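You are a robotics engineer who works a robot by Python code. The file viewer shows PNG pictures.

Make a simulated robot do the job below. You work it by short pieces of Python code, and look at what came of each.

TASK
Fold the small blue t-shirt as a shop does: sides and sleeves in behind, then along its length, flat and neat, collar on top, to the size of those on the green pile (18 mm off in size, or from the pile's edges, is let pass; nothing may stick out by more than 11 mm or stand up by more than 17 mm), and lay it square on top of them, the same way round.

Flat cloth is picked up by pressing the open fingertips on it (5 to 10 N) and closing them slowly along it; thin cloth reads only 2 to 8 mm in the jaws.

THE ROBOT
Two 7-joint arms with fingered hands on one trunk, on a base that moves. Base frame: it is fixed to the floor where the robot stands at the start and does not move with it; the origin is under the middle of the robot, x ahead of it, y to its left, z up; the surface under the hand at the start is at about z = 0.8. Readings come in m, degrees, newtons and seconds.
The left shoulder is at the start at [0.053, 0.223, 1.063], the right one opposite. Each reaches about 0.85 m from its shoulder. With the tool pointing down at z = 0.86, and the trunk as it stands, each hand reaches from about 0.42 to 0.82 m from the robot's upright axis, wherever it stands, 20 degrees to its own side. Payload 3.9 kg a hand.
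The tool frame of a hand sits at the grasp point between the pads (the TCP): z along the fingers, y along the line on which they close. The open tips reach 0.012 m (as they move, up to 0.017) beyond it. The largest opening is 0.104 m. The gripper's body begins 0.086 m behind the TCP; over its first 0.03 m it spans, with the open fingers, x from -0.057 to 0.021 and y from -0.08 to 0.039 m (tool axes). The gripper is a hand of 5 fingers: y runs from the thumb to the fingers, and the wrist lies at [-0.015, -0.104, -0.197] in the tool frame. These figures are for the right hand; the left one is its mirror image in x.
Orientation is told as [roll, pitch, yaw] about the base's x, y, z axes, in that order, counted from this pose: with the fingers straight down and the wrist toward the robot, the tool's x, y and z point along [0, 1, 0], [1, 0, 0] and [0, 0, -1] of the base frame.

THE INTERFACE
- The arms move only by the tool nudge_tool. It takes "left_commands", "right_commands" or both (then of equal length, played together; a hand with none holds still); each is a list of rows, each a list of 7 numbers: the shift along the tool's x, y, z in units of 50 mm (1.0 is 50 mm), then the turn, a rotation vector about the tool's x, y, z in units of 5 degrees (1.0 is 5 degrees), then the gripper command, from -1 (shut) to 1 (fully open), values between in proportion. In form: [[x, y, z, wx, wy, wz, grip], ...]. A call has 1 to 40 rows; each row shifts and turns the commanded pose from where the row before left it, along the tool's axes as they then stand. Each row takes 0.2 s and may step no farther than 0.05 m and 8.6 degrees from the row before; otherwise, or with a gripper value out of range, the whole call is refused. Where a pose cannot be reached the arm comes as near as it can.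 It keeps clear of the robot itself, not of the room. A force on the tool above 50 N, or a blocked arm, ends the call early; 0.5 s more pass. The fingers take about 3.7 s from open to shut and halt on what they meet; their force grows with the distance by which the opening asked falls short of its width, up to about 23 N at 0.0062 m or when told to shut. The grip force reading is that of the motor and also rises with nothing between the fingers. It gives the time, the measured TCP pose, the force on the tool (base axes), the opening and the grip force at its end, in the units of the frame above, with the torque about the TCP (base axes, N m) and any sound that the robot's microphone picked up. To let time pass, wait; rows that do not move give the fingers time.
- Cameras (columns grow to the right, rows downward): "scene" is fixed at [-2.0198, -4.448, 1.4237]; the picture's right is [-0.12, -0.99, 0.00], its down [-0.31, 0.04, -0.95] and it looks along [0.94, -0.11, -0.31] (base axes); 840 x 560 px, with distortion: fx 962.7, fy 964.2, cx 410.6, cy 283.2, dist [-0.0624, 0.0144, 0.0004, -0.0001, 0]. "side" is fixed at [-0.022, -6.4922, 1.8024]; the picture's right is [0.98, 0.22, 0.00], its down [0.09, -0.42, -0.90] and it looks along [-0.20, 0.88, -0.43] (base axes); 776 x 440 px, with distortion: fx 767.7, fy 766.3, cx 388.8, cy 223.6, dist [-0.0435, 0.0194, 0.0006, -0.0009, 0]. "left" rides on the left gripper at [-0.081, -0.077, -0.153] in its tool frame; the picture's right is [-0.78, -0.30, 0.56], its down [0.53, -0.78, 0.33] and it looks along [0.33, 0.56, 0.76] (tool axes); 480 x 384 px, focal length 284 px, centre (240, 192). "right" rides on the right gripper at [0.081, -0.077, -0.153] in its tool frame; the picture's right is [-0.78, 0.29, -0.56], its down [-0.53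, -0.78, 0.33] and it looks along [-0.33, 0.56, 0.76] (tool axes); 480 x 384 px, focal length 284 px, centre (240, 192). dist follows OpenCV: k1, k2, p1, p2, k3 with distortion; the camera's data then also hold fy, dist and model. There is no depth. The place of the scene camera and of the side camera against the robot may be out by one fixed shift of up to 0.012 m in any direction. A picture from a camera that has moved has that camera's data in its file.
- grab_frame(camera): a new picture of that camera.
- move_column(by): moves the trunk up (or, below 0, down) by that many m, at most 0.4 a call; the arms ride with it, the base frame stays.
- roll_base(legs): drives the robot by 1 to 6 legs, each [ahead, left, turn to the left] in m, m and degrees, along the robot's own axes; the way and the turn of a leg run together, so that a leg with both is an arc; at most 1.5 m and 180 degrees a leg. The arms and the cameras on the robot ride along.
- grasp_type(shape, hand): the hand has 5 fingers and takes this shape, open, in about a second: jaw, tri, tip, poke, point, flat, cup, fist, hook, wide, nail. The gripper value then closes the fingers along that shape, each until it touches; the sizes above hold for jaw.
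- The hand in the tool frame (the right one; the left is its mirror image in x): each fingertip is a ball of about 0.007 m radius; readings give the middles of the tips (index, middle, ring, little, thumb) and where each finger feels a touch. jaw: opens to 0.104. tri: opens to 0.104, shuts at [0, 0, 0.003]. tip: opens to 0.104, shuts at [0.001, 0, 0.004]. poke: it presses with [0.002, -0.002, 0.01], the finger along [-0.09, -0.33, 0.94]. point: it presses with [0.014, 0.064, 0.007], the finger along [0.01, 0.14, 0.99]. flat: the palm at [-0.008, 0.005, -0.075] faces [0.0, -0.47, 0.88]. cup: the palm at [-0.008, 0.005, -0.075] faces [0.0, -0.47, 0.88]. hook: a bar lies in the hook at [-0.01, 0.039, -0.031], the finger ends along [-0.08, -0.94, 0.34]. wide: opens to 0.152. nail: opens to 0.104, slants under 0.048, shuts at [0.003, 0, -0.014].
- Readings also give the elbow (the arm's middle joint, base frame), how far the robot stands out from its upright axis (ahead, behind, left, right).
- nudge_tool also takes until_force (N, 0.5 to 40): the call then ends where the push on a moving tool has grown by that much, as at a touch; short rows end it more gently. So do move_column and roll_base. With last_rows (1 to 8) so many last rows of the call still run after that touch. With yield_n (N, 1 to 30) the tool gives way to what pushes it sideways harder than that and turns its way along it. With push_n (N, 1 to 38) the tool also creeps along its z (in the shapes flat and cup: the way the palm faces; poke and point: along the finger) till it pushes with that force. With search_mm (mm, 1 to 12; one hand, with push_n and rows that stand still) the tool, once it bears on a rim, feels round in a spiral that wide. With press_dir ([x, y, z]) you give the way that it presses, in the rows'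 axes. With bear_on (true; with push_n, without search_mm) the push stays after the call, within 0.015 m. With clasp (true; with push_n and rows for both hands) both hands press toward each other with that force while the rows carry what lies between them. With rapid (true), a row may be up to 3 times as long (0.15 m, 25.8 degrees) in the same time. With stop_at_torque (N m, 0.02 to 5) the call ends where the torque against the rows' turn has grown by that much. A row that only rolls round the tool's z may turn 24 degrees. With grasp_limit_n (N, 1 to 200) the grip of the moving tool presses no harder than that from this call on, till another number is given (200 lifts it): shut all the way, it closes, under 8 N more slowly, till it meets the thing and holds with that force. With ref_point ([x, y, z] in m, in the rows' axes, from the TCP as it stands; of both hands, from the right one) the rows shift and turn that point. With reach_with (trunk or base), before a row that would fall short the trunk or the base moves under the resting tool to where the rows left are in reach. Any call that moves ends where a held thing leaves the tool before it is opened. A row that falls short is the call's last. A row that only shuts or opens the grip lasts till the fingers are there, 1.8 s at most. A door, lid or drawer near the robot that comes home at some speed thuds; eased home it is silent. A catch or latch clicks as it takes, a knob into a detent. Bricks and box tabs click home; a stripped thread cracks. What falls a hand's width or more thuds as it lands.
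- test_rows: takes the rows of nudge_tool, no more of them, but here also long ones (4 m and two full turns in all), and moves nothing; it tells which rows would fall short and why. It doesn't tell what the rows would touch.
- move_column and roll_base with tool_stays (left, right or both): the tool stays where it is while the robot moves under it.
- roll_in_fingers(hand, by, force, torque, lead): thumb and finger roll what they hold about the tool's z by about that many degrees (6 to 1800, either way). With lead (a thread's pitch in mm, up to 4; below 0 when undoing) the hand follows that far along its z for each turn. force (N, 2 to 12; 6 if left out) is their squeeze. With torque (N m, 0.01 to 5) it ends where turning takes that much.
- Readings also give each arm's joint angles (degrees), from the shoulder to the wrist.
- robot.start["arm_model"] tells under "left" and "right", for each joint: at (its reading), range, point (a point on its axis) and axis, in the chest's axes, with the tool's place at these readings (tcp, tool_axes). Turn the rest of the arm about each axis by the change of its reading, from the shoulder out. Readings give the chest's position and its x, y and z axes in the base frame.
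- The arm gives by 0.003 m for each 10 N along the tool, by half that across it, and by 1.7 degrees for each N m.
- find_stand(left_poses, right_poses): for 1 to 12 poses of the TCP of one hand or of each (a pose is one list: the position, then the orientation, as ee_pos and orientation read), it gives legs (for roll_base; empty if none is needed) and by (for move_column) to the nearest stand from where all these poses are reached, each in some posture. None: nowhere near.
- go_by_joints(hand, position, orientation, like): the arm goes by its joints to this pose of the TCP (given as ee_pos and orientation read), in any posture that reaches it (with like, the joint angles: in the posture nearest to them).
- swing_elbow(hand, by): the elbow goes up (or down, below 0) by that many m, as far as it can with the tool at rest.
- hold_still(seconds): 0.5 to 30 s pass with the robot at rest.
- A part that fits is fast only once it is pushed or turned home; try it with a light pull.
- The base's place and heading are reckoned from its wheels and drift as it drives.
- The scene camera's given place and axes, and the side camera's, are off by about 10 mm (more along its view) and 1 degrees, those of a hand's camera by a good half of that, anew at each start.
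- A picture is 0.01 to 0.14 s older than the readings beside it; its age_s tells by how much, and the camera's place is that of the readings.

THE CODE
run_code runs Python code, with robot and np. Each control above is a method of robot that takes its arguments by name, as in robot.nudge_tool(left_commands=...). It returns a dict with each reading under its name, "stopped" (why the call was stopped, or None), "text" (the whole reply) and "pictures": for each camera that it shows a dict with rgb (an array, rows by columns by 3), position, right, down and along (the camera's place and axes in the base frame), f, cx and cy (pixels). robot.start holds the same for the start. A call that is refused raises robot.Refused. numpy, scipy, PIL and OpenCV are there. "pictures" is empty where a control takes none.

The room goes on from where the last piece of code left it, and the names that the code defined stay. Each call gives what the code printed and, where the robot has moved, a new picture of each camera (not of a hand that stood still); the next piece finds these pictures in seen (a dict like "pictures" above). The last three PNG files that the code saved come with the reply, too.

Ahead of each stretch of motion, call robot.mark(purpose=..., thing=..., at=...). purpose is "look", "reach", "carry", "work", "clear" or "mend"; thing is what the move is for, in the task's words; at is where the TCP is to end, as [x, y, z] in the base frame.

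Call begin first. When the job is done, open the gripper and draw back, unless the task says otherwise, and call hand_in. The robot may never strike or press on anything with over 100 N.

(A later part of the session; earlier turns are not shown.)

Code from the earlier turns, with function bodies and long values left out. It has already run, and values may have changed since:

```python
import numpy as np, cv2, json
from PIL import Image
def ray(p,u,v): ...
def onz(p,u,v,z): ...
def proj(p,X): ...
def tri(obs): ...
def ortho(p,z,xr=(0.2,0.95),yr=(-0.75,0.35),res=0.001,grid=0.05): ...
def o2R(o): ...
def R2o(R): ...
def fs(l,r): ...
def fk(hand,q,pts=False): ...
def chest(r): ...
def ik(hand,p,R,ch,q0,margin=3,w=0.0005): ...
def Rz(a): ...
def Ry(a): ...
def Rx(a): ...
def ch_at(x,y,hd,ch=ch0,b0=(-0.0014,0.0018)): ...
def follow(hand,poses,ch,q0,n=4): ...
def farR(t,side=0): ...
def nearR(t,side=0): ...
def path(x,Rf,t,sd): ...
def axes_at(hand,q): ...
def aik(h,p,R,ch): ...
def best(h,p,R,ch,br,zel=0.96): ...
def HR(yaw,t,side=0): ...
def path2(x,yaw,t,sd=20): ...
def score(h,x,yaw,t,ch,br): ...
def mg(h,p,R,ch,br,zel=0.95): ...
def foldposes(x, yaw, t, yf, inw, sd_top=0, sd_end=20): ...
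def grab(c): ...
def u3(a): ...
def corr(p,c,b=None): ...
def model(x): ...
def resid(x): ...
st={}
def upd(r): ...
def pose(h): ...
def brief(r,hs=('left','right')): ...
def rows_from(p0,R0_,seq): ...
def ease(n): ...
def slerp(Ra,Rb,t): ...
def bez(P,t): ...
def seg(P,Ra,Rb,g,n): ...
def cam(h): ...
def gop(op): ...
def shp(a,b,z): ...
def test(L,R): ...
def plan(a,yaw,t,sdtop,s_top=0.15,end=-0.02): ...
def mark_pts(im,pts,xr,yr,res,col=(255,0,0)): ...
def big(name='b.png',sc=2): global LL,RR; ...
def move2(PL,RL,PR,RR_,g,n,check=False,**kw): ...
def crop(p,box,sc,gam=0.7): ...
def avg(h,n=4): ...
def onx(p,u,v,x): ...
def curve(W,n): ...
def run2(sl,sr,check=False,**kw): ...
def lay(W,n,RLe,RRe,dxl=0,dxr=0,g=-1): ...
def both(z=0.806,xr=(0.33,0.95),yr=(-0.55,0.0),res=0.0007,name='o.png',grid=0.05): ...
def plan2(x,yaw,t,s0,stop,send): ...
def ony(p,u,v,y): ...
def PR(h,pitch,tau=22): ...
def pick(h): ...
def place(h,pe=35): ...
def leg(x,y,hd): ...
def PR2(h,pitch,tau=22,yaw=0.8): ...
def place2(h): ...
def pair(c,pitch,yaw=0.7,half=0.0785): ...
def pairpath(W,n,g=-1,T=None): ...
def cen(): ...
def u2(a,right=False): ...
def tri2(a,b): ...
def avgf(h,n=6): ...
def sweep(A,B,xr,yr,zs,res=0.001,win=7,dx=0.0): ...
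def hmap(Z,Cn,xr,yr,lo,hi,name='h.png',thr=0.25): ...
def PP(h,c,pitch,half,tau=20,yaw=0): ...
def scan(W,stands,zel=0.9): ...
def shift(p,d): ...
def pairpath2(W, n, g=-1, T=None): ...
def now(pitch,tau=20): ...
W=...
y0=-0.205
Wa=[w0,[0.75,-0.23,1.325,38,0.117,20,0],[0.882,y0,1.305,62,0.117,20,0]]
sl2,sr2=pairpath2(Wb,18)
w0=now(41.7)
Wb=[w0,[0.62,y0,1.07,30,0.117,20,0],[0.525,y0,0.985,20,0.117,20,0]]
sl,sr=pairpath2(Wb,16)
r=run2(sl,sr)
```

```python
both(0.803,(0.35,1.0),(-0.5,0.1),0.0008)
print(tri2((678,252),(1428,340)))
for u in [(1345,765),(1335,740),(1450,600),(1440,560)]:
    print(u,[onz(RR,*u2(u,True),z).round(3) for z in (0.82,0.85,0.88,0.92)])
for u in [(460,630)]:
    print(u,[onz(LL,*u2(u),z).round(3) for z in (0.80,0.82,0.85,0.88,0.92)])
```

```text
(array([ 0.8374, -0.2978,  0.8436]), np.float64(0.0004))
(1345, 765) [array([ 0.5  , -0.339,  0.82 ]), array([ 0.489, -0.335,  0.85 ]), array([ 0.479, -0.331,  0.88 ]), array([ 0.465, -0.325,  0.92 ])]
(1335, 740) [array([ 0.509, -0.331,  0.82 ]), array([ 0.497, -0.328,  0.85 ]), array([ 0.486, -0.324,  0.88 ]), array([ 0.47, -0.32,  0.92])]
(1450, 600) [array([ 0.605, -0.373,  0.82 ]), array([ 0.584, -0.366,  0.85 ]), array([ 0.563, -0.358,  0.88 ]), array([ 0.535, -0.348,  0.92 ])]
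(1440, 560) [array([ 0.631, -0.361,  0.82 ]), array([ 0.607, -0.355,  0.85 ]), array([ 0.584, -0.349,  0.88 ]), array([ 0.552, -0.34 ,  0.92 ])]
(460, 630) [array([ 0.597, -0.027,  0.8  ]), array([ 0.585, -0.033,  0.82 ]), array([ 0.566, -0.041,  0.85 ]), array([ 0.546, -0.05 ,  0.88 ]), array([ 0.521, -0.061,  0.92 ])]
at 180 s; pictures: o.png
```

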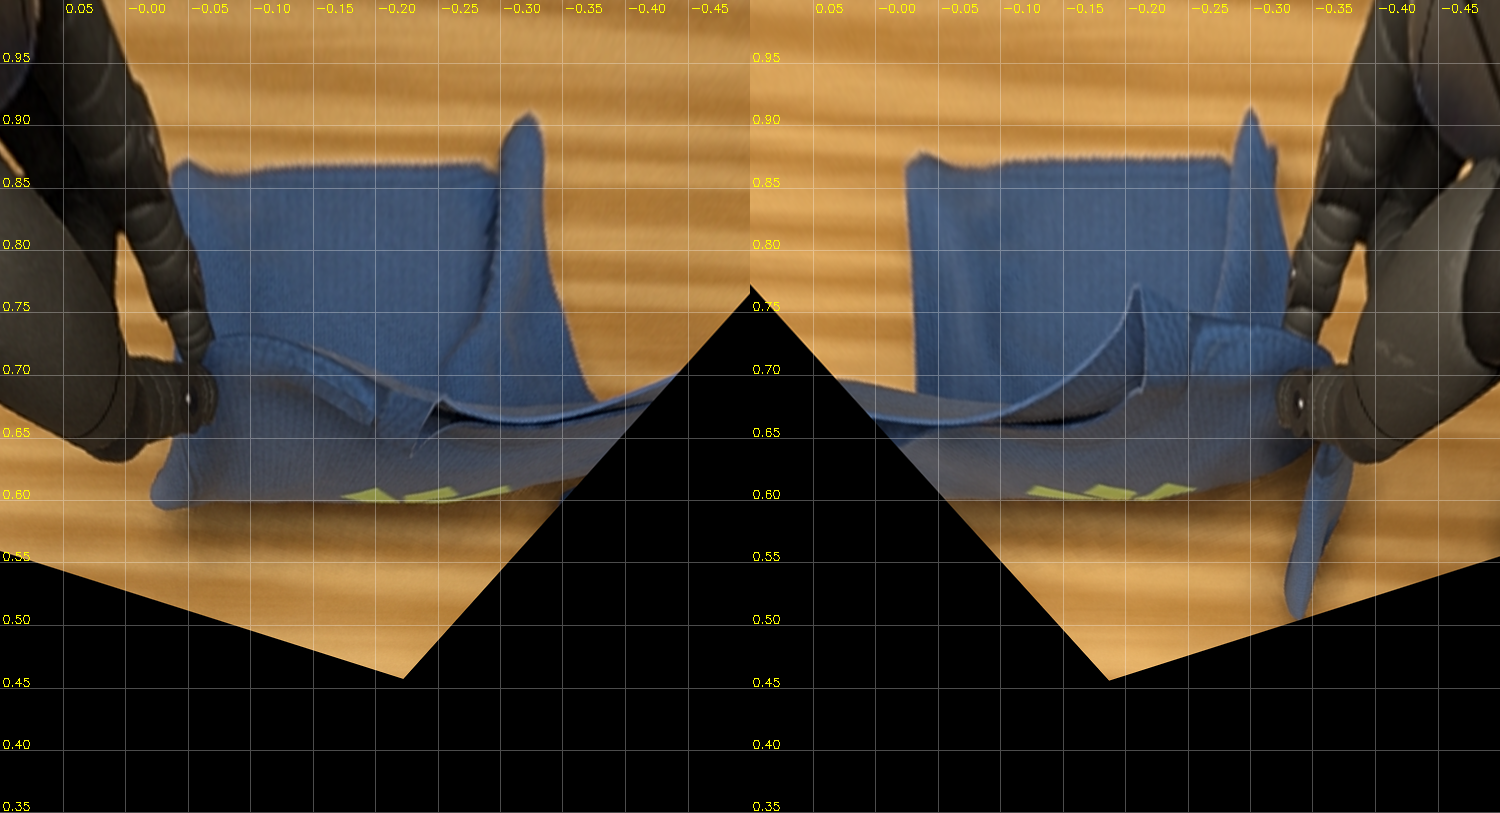

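```python
robot.mark(purpose='mend',thing='blue t-shirt',at=[0.455,-0.04,0.895])
w0=now(20)
Wb=[w0,[0.50,y0+0.02,0.95,20,0.116,20,0],[0.455,y0+0.055,0.895,20,0.112,20,0]]
sl,sr=pairpath2(Wb,12); r=run2(sl,sr); big()
```

```text
t 183.3 stopped None
  left [0.4549, -0.0383, 0.8953] [-20.3, -19.6, -0.2] F [0.1, -0.3, -1.5] op 0.0021 gf 23.1 q [69.1, 54.1, -59.2, 113.5, 39.5, -53.6, 65.4] el [0.102, 0.271, 0.972]
  right [0.4544, -0.2622, 0.895] [19.6, -19.9, 0.2] F [-0.6, -0.3, -1.7] op 0.0063 gf 22.9 q [63.4, 31.3, -52.3, 111.9, 24.6, -71.4, 65.8] el [0.161, -0.588, 0.909]
  | left joints allow a turn about the tool's z of: [30.0, -130.0]
  | right joints allow a turn about the tool's z of: [60.0, -220.0]
at 184 s; pictures: scene, right, left, side, b.png
```

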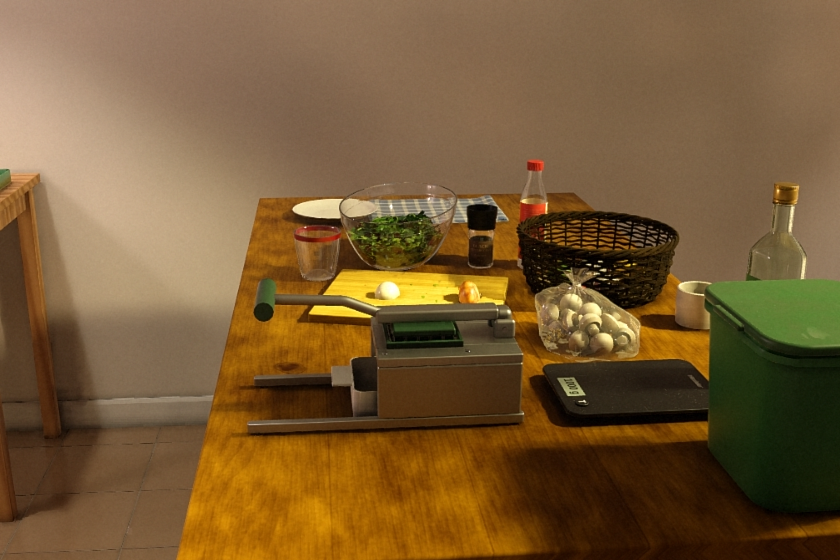

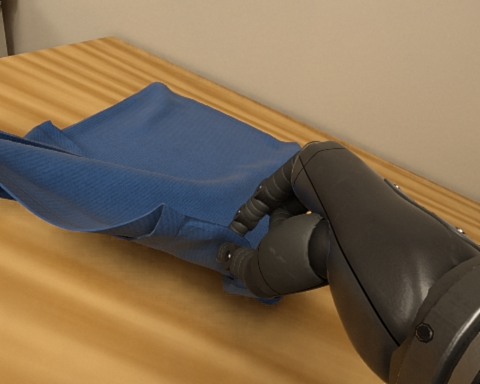

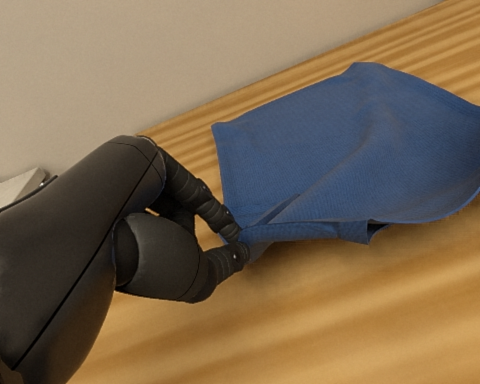

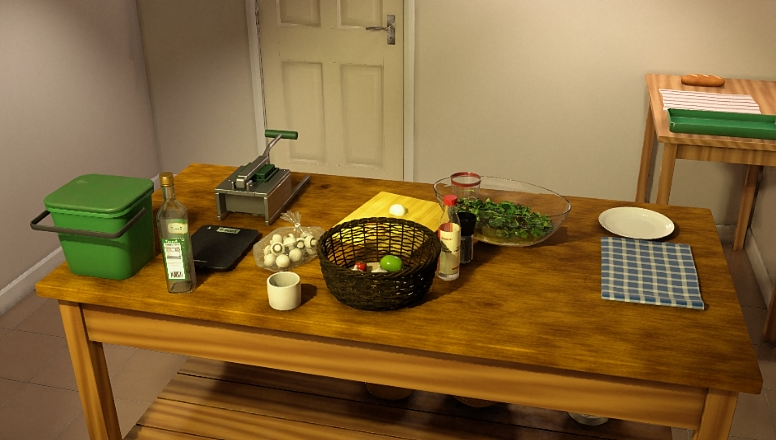

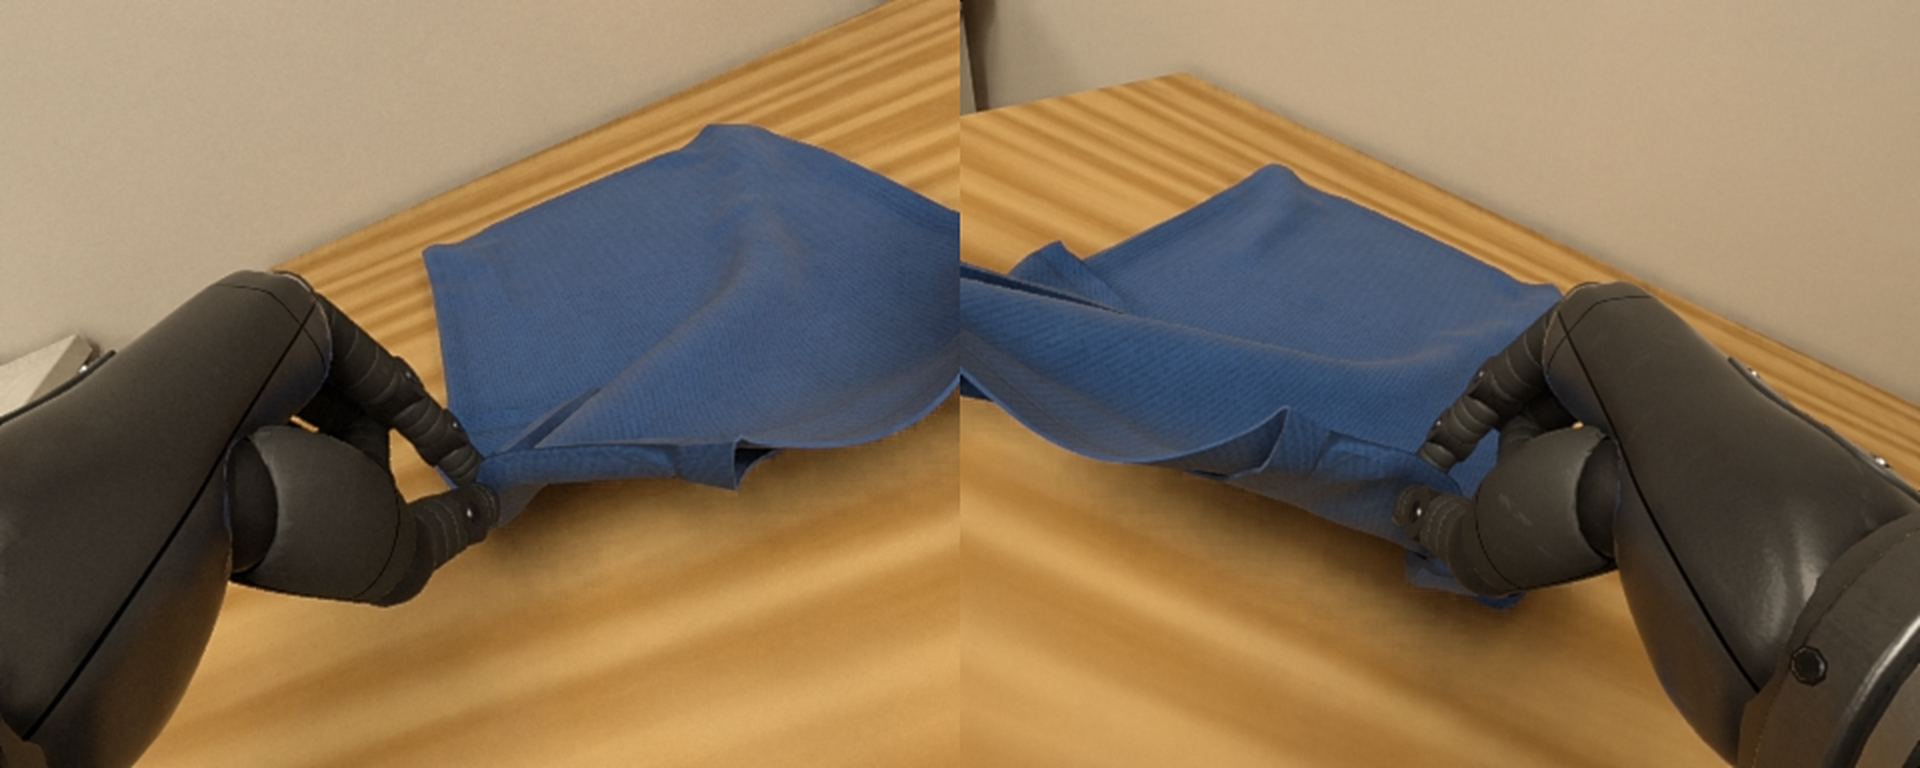

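```python
both(0.803,(0.35,1.0),(-0.5,0.1),0.0008)
```

```text
at 184 s; pictures: o.png
```

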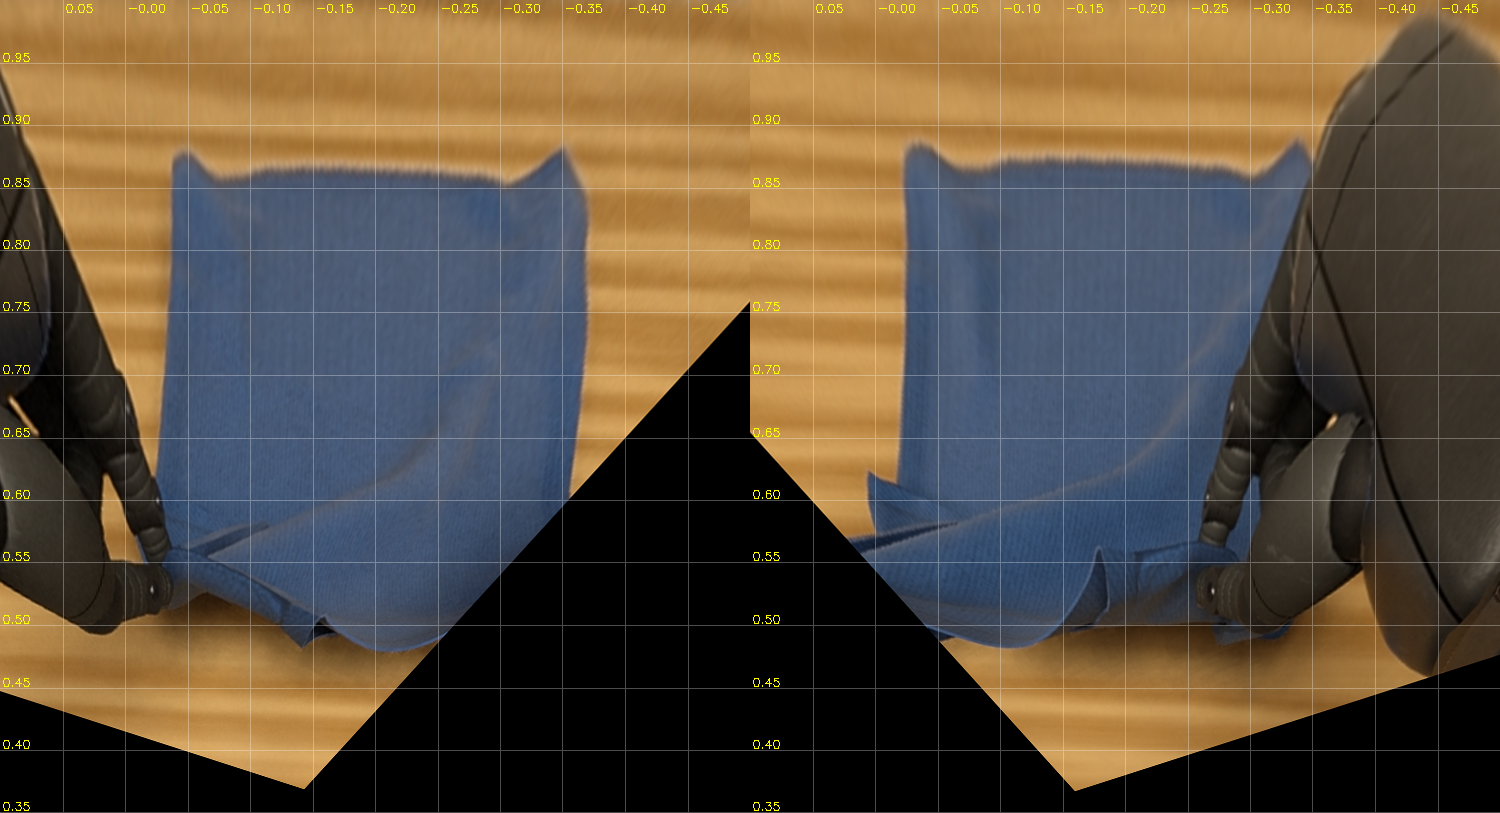

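```python
robot.mark(purpose='mend',thing='blue t-shirt',at=[0.378,-0.055,0.824])
w0=now(20)
Wb=[w0,[0.425,-0.152,0.85,22,0.115,20,0],[0.40,-0.163,0.83,24,0.117,20,0],[0.378,-0.172,0.824,25,0.118,20,0]]
sl,sr=pairpath2(Wb,12); r=run2(sl,sr); big(); both(0.803,(0.3,0.95),(-0.5,0.1),0.0008)
```

```text
t 188.2 stopped None
  left [0.3783, -0.0542, 0.8234] [-20.0, -25.1, 0.2] F [0.1, 0.2, -1.4] op 0.0021 gf 23.0 q [49.4, 58.2, -59.1, 128.0, 10.0, -52.2, 82.1] el [0.048, 0.285, 0.93]
  right [0.3782, -0.2896, 0.8236] [20.1, -24.9, -0.1] F [0.0, 0.7, -1.4] op 0.0063 gf 23.4 q [45.0, 41.4, -54.2, 126.9, 5.9, -64.6, 74.4] el [0.08, -0.636, 0.865]
  | left joints allow a turn about the tool's z of: [40.0, -110.0]
  | right joints allow a turn about the tool's z of: [60.0, -60.0]
at 189 s; pictures: scene, right, left, side, b.png, o.png
```

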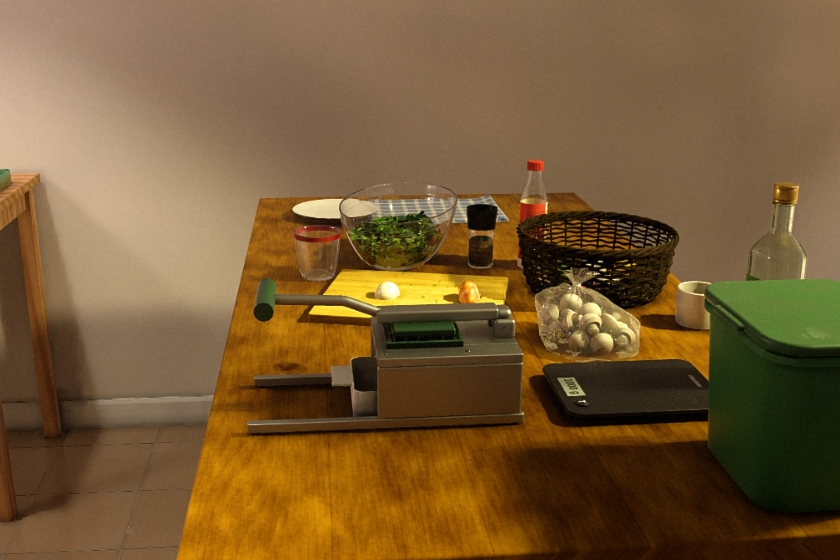

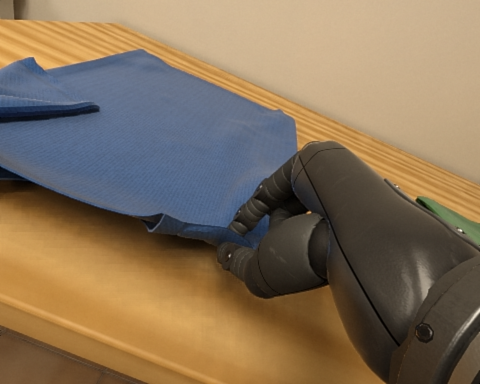

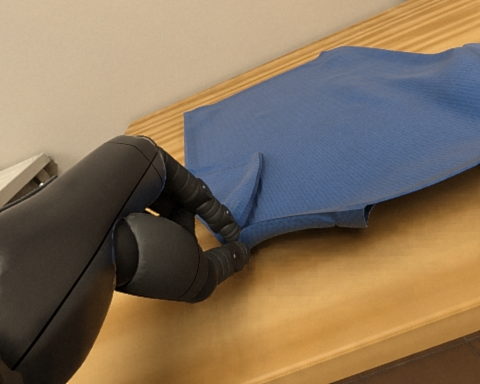

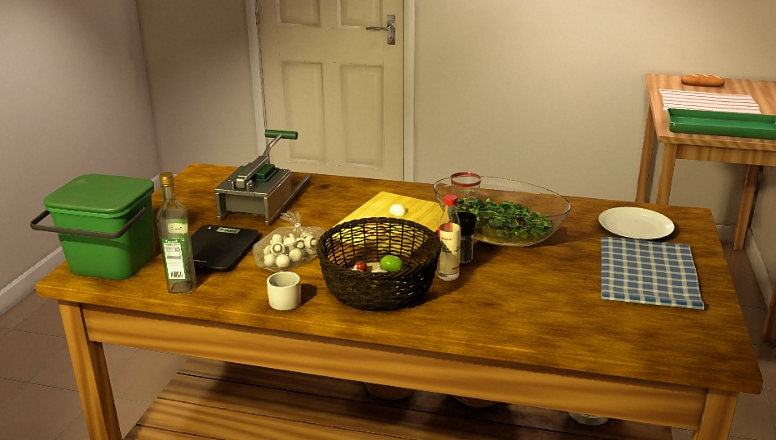

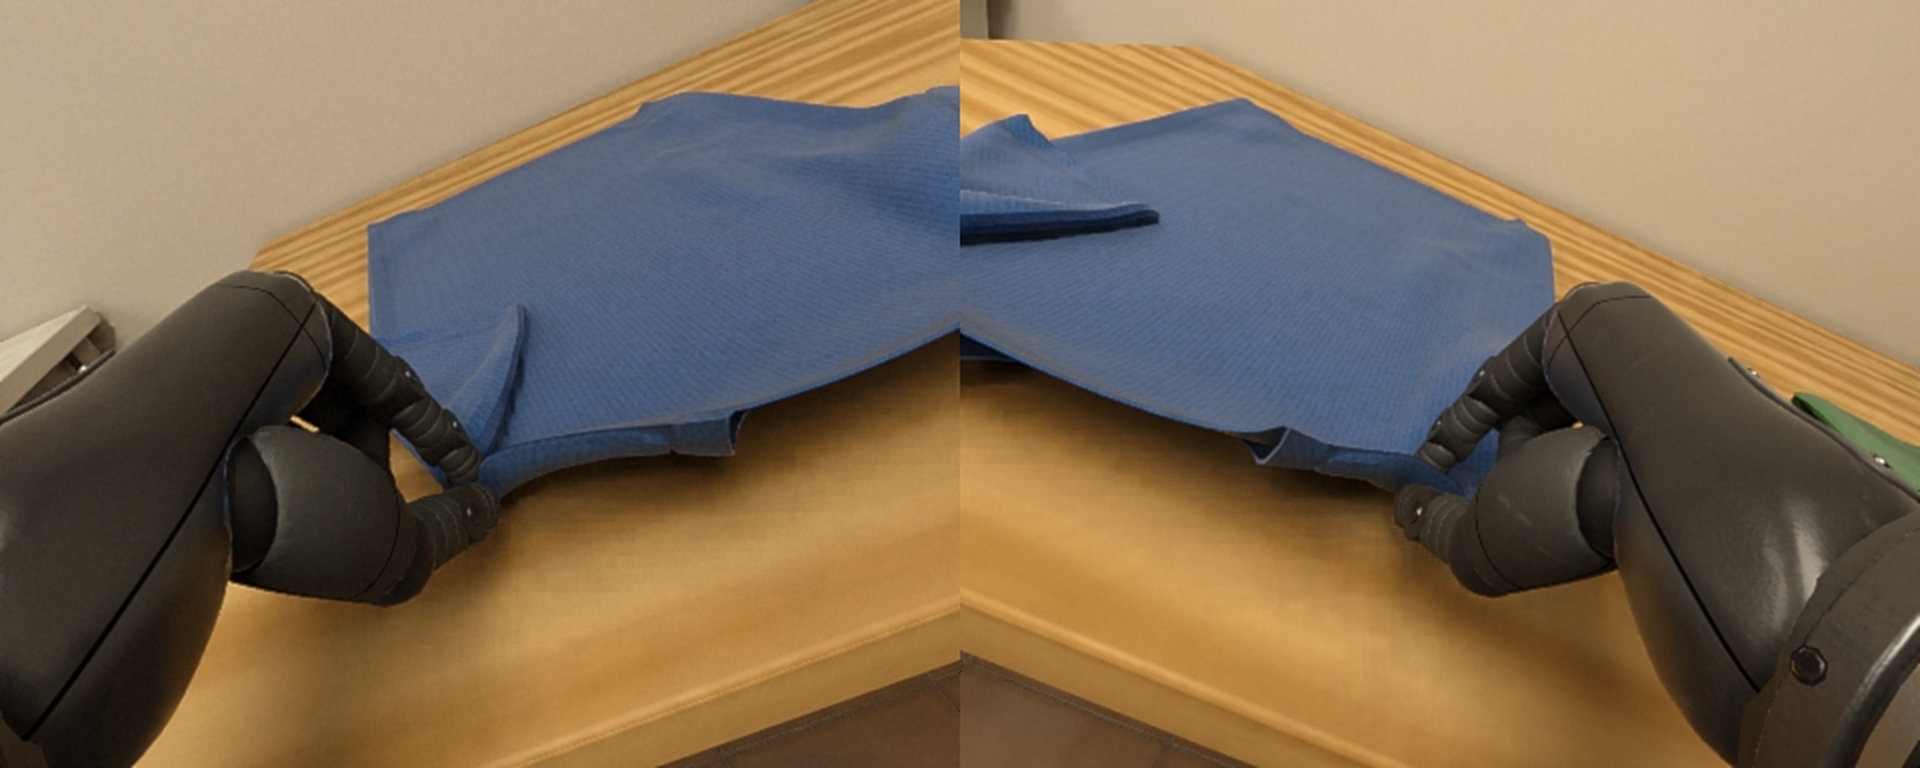

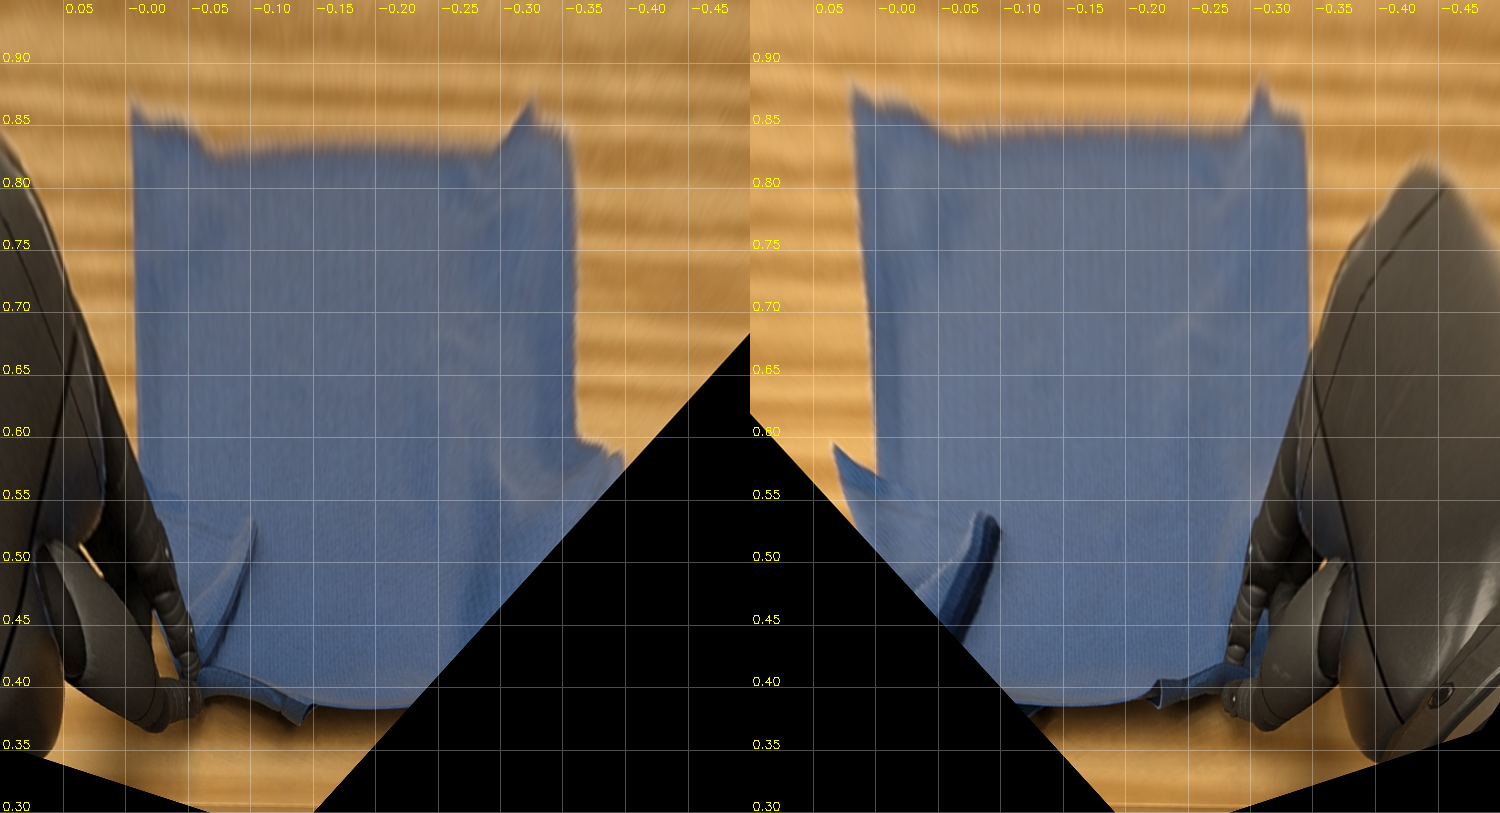

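```python
robot.mark(purpose='clear',thing='blue t-shirt',at=[0.46,-0.04,1.04])
w0=now(25)
w1=[w0[0]+0.006,w0[1],0.821,22,w0[4],20,0]
sl,sr=pairpath2([w0,w1],2)
g=gop(0.03)
sl+= [(sl[-1][0],sl[-1][1],g)]*4; sr+=[(sr[-1][0],sr[-1][1],g)]*4
a,b=pairpath2([w1,[0.37,w0[1],0.84,20,0.125,20,0],[0.385,w0[1],0.92,12,0.13,22,0],[0.47,-0.18,1.05,0,0.135,25,0]],14,g)
r=run2(sl+a,sr+b); big(); both(0.803,(0.3,0.9),(-0.5,0.1),0.0007)
```

```text
t 194.0 stopped None
  left [0.4697, -0.0452, 1.0498] [-24.8, -0.2, -0.2] F [0.6, -0.6, -0.6] op 0.031 gf 0.0 q [94.3, 41.4, -53.2, 90.2, 74.2, -81.6, 51.8] el [0.174, 0.22, 1.057]
  right [0.4697, -0.3152, 1.0503] [25.1, 0.0, 0.2] F [-0.3, -0.8, -1.3] op 0.0317 gf 0.0 q [87.9, 29.5, -41.9, 90.4, 62.3, -90.7, 54.4] el [0.208, -0.581, 1.024]
  | left joints allow a turn about the tool's z of: [110.0, -110.0]
  | right joints allow a turn about the tool's z of: [100.0, -120.0]
at 194 s; pictures: scene, right, left, side, b.png, o.png
```

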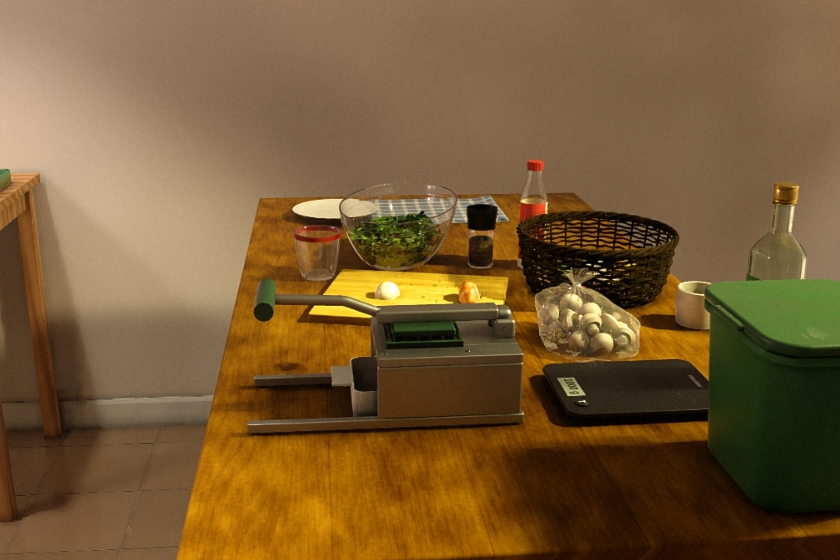

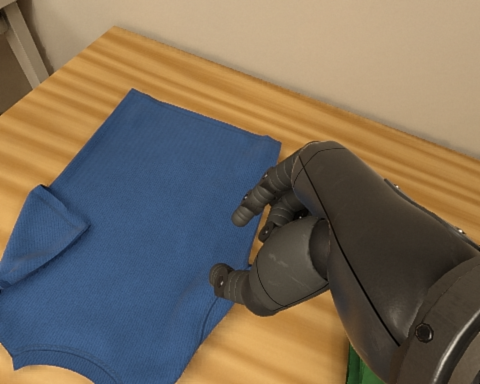

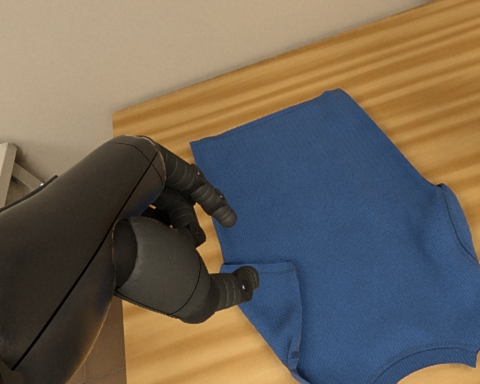

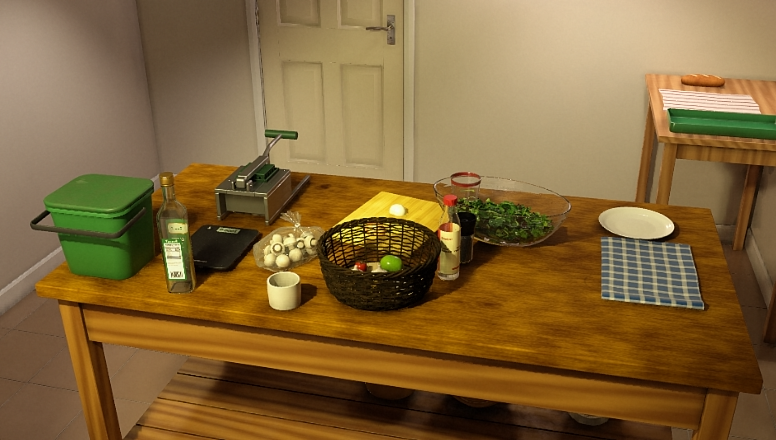

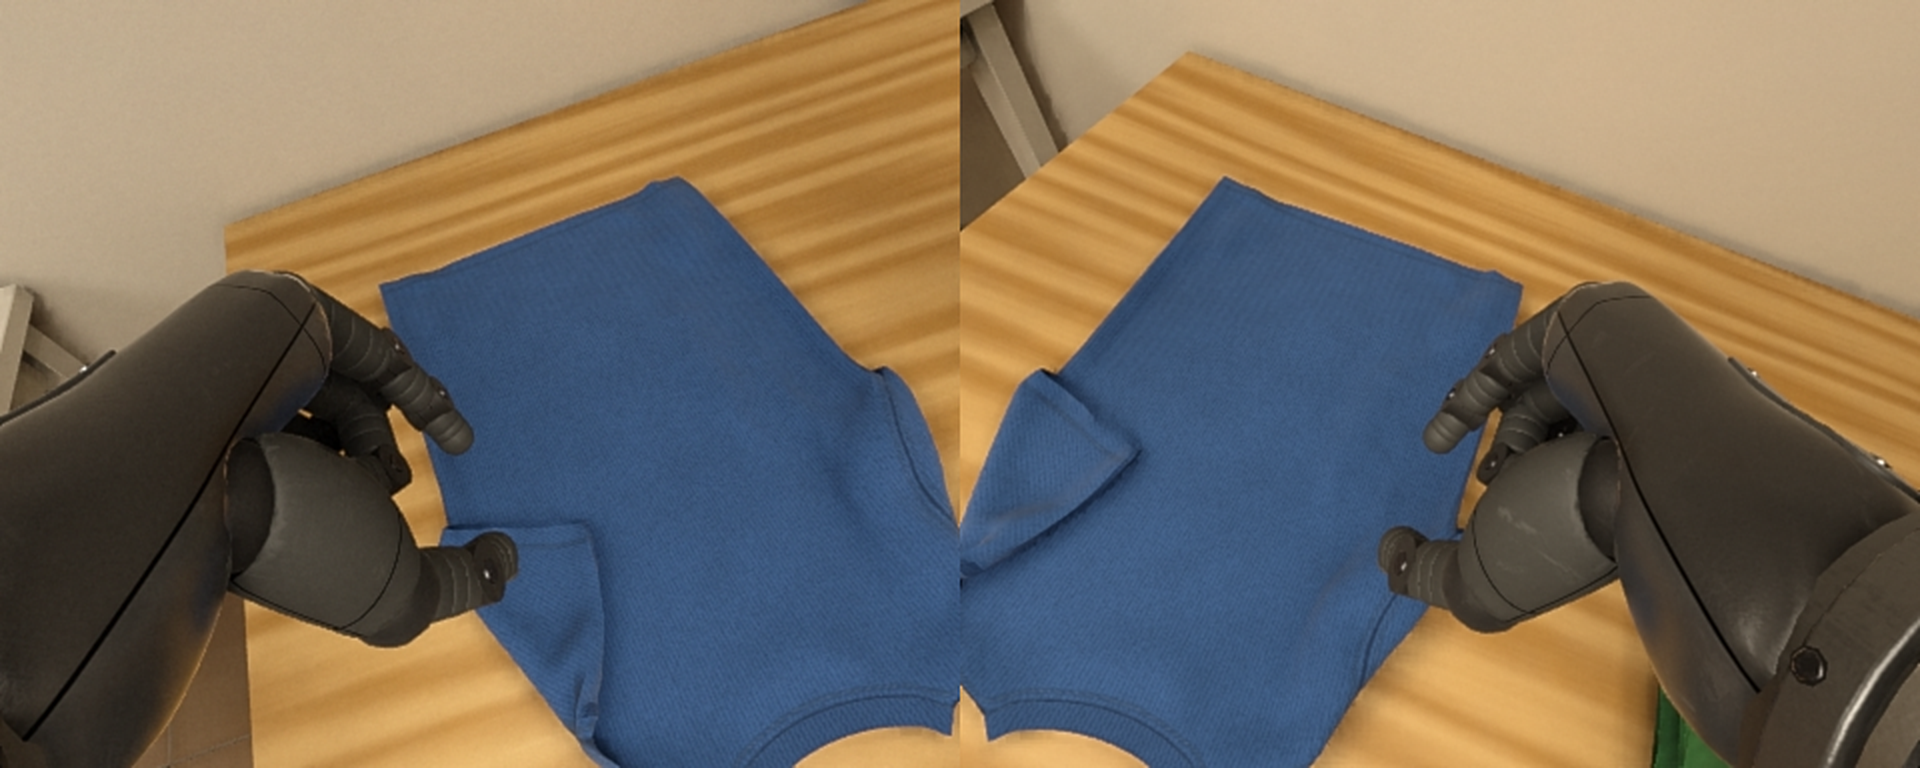

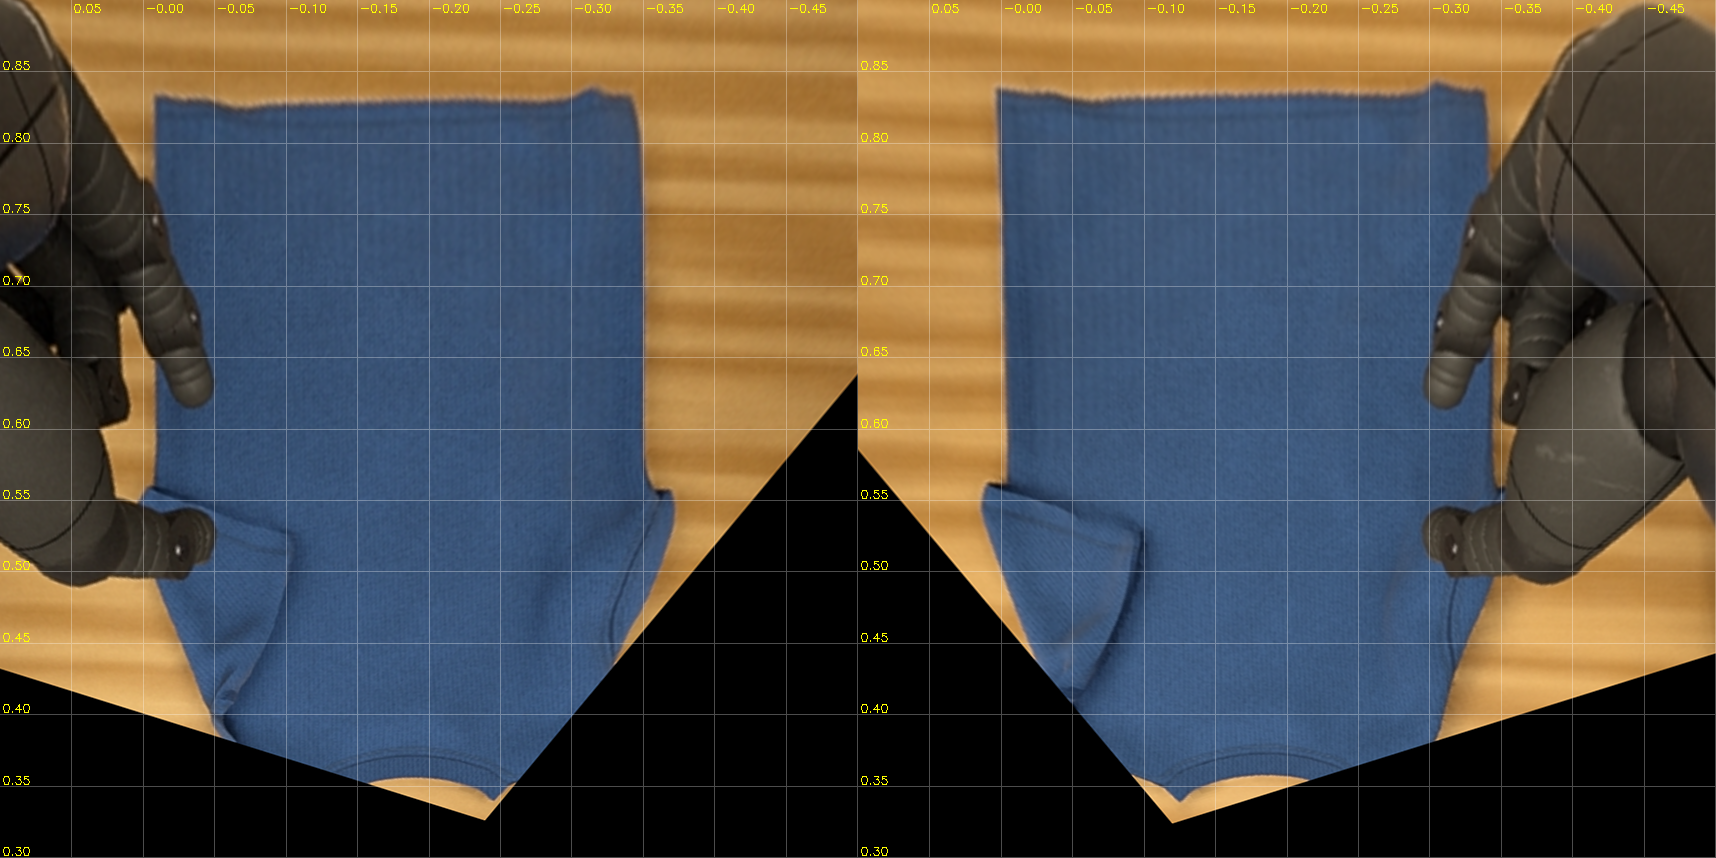

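```python
LA,RA=avg('left',6),avg('right',6)
print(type(LA))
xr=(0.34,0.62);yr=(-0.40,0.04)
Z,Cn=sweep(LA,RA,xr,yr,np.arange(0.796,0.85,0.001),dx=0.002,win=5)
hmap(Z,Cn,xr,yr,0.798,0.84,thr=0.15)
a=ortho(LA,0.812,(0.37,0.59),(-0.16,0.04),0.0003,0.02);b=ortho(RA,0.812,(0.37,0.59),(-0.16,0.04),0.0003,0.02)
Image.fromarray(np.clip(np.hstack([a,b])*1.5,0,255).astype('u1')).save('o.png')
```

```text
<class 'dict'>
at 194 s; pictures: h.png, o.png
```

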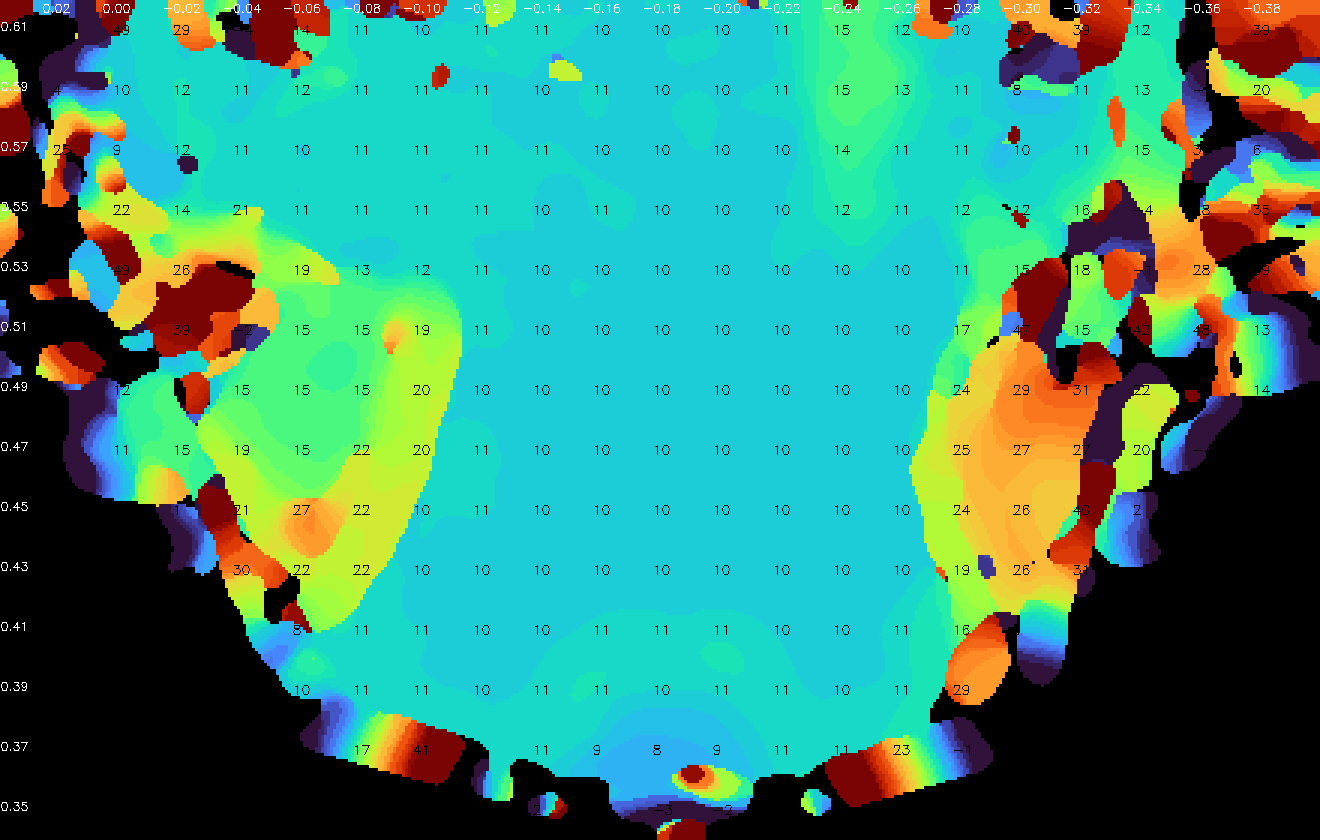

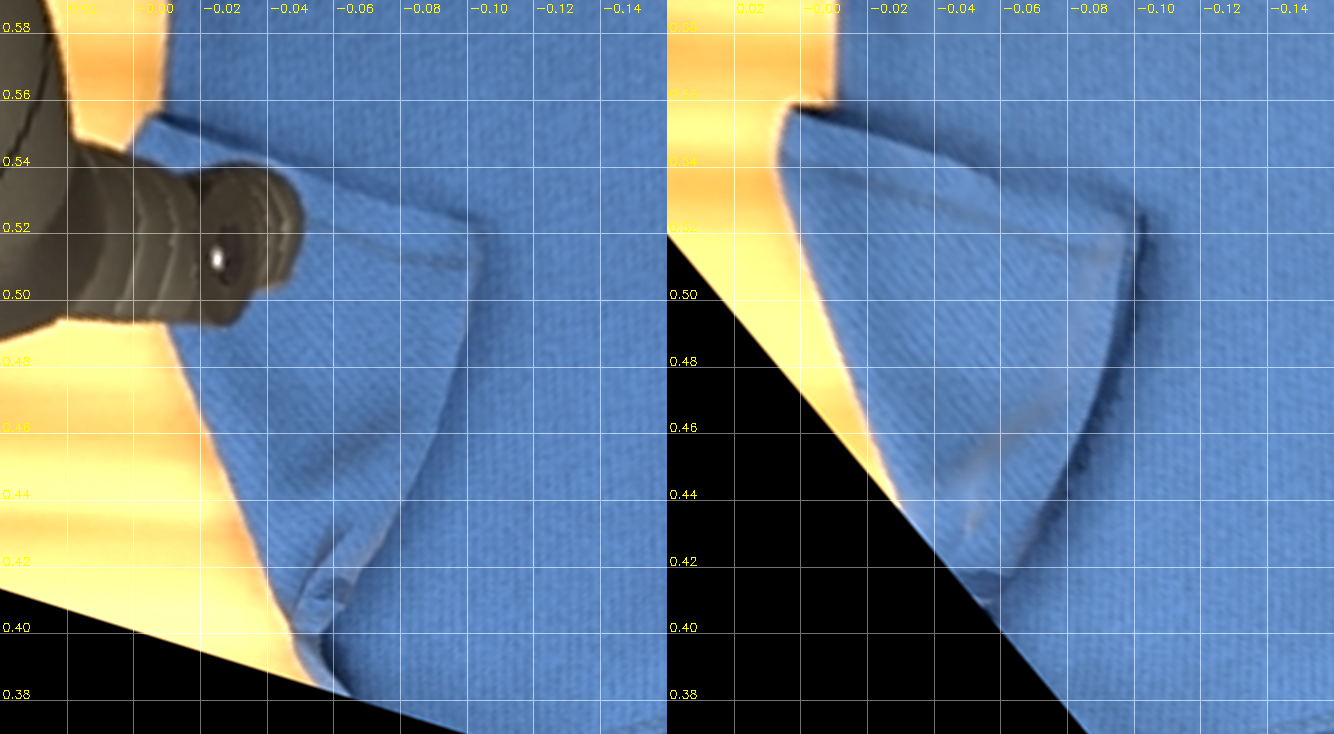

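```python
print(st['left_fingertips'],st['right_fingertips'])
Lp=[([0.495,-0.075,0.82],-90),([0.47,-0.17,0.90],-100),([0.445,-0.25,0.83],-110),([0.53,-0.335,0.815],-90),([0.53,-0.21,0.83],-90),([0.52,-0.30,0.83],-90),([0.45,-0.11,0.835],-70)]
Rp=[[0.812,-0.025,0.814],[0.812,-0.09,0.89],[0.812,-0.15,0.825],[0.812,-0.335,0.814],[0.812,-0.21,0.825]]
res=[]
import itertools,time
t0=time.time()
for xb,yb,hd in itertools.product([0.0,0.03,0.05],[-0.18,-0.24,-0.30],[20,27,34,41]):
    c2=ch_at(xb,yb,hd)
    ml=[mg('left',p,HR(yw,12),c2,-1,0.9) for p,yw in Lp]
    mr=[mg('right',p,HR(90,30),c2,-1,0.9) for p in Rp]
    res.append((min(ml+mr),xb,yb,hd,ml,mr))
res.sort(key=lambda a:-a[0])
for a in res[:12]: print(a)
print(time.time()-t0)
```

```text
[[0.0002, 0.0221, 0.0042], [0.0092, -0.0042, -0.0469], [0.0254, -0.007, -0.0553], [0.036, -0.0078, -0.0618], [0.0003, -0.0233, 0.0027]] [[0.0002, 0.023, 0.0038], [-0.0085, -0.0038, -0.0478], [-0.0257, -0.0075, -0.056], [-0.0366, -0.0075, -0.062], [0.0002, -0.0225, 0.0033]]
(-1, 0.0, -0.18, 20, [41, 28, -1, -1, 18, -1, 39], [-1, 22, 33, 37, 39])
(-1, 0.0, -0.18, 27, [30, 19, -1, -1, -1, -1, 36], [24, 42, 48, 49, 51])
(-1, 0.0, -0.18, 34, [20, -1, -1, -1, -1, -1, 27], [43, 55, 58, 56, 60])
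(-1, 0.0, -0.18, 41, [-1, -1, -1, -1, -1, -1, 18], [55, 63, 66, 57, 66])
(-1, 0.0, -0.24, 20, [47, 37, 25, -1, 26, -1, 38], [-1, -1, 18, 40, 33])
(-1, 0.0, -0.24, 27, [37, 27, -1, -1, -1, -1, 44], [-1, 30, 41, 51, 48])
(-1, 0.0, -0.24, 34, [26, -1, -1, -1, -1, -1, 35], [27, 46, 53, 59, 58])
(-1, 0.0, -0.24, 41, [-1, -1, -1, -1, -1, -1, 25], [44, 57, 62, 62, 66])
(-1, 0.0, -0.3, 20, [51, 44, 34, -1, 34, 24, 40], [-1, -1, -1, 38, 18])
(-1, 0.0, -0.3, 27, [42, 34, 24, -1, 23, -1, 47], [-1, -1, 27, 51, 41])
(-1, 0.0, -0.3, 34, [30, 24, -1, -1, -1, -1, 41], [-1, 32, 45, 60, 53])
(-1, 0.0, -0.3, 41, [18, -1, -1, -1, -1, -1, 31], [25, 47, 56, 65, 62])
0.3725149631500244
at 194 s; pictures: none, as the robot has not moved
```

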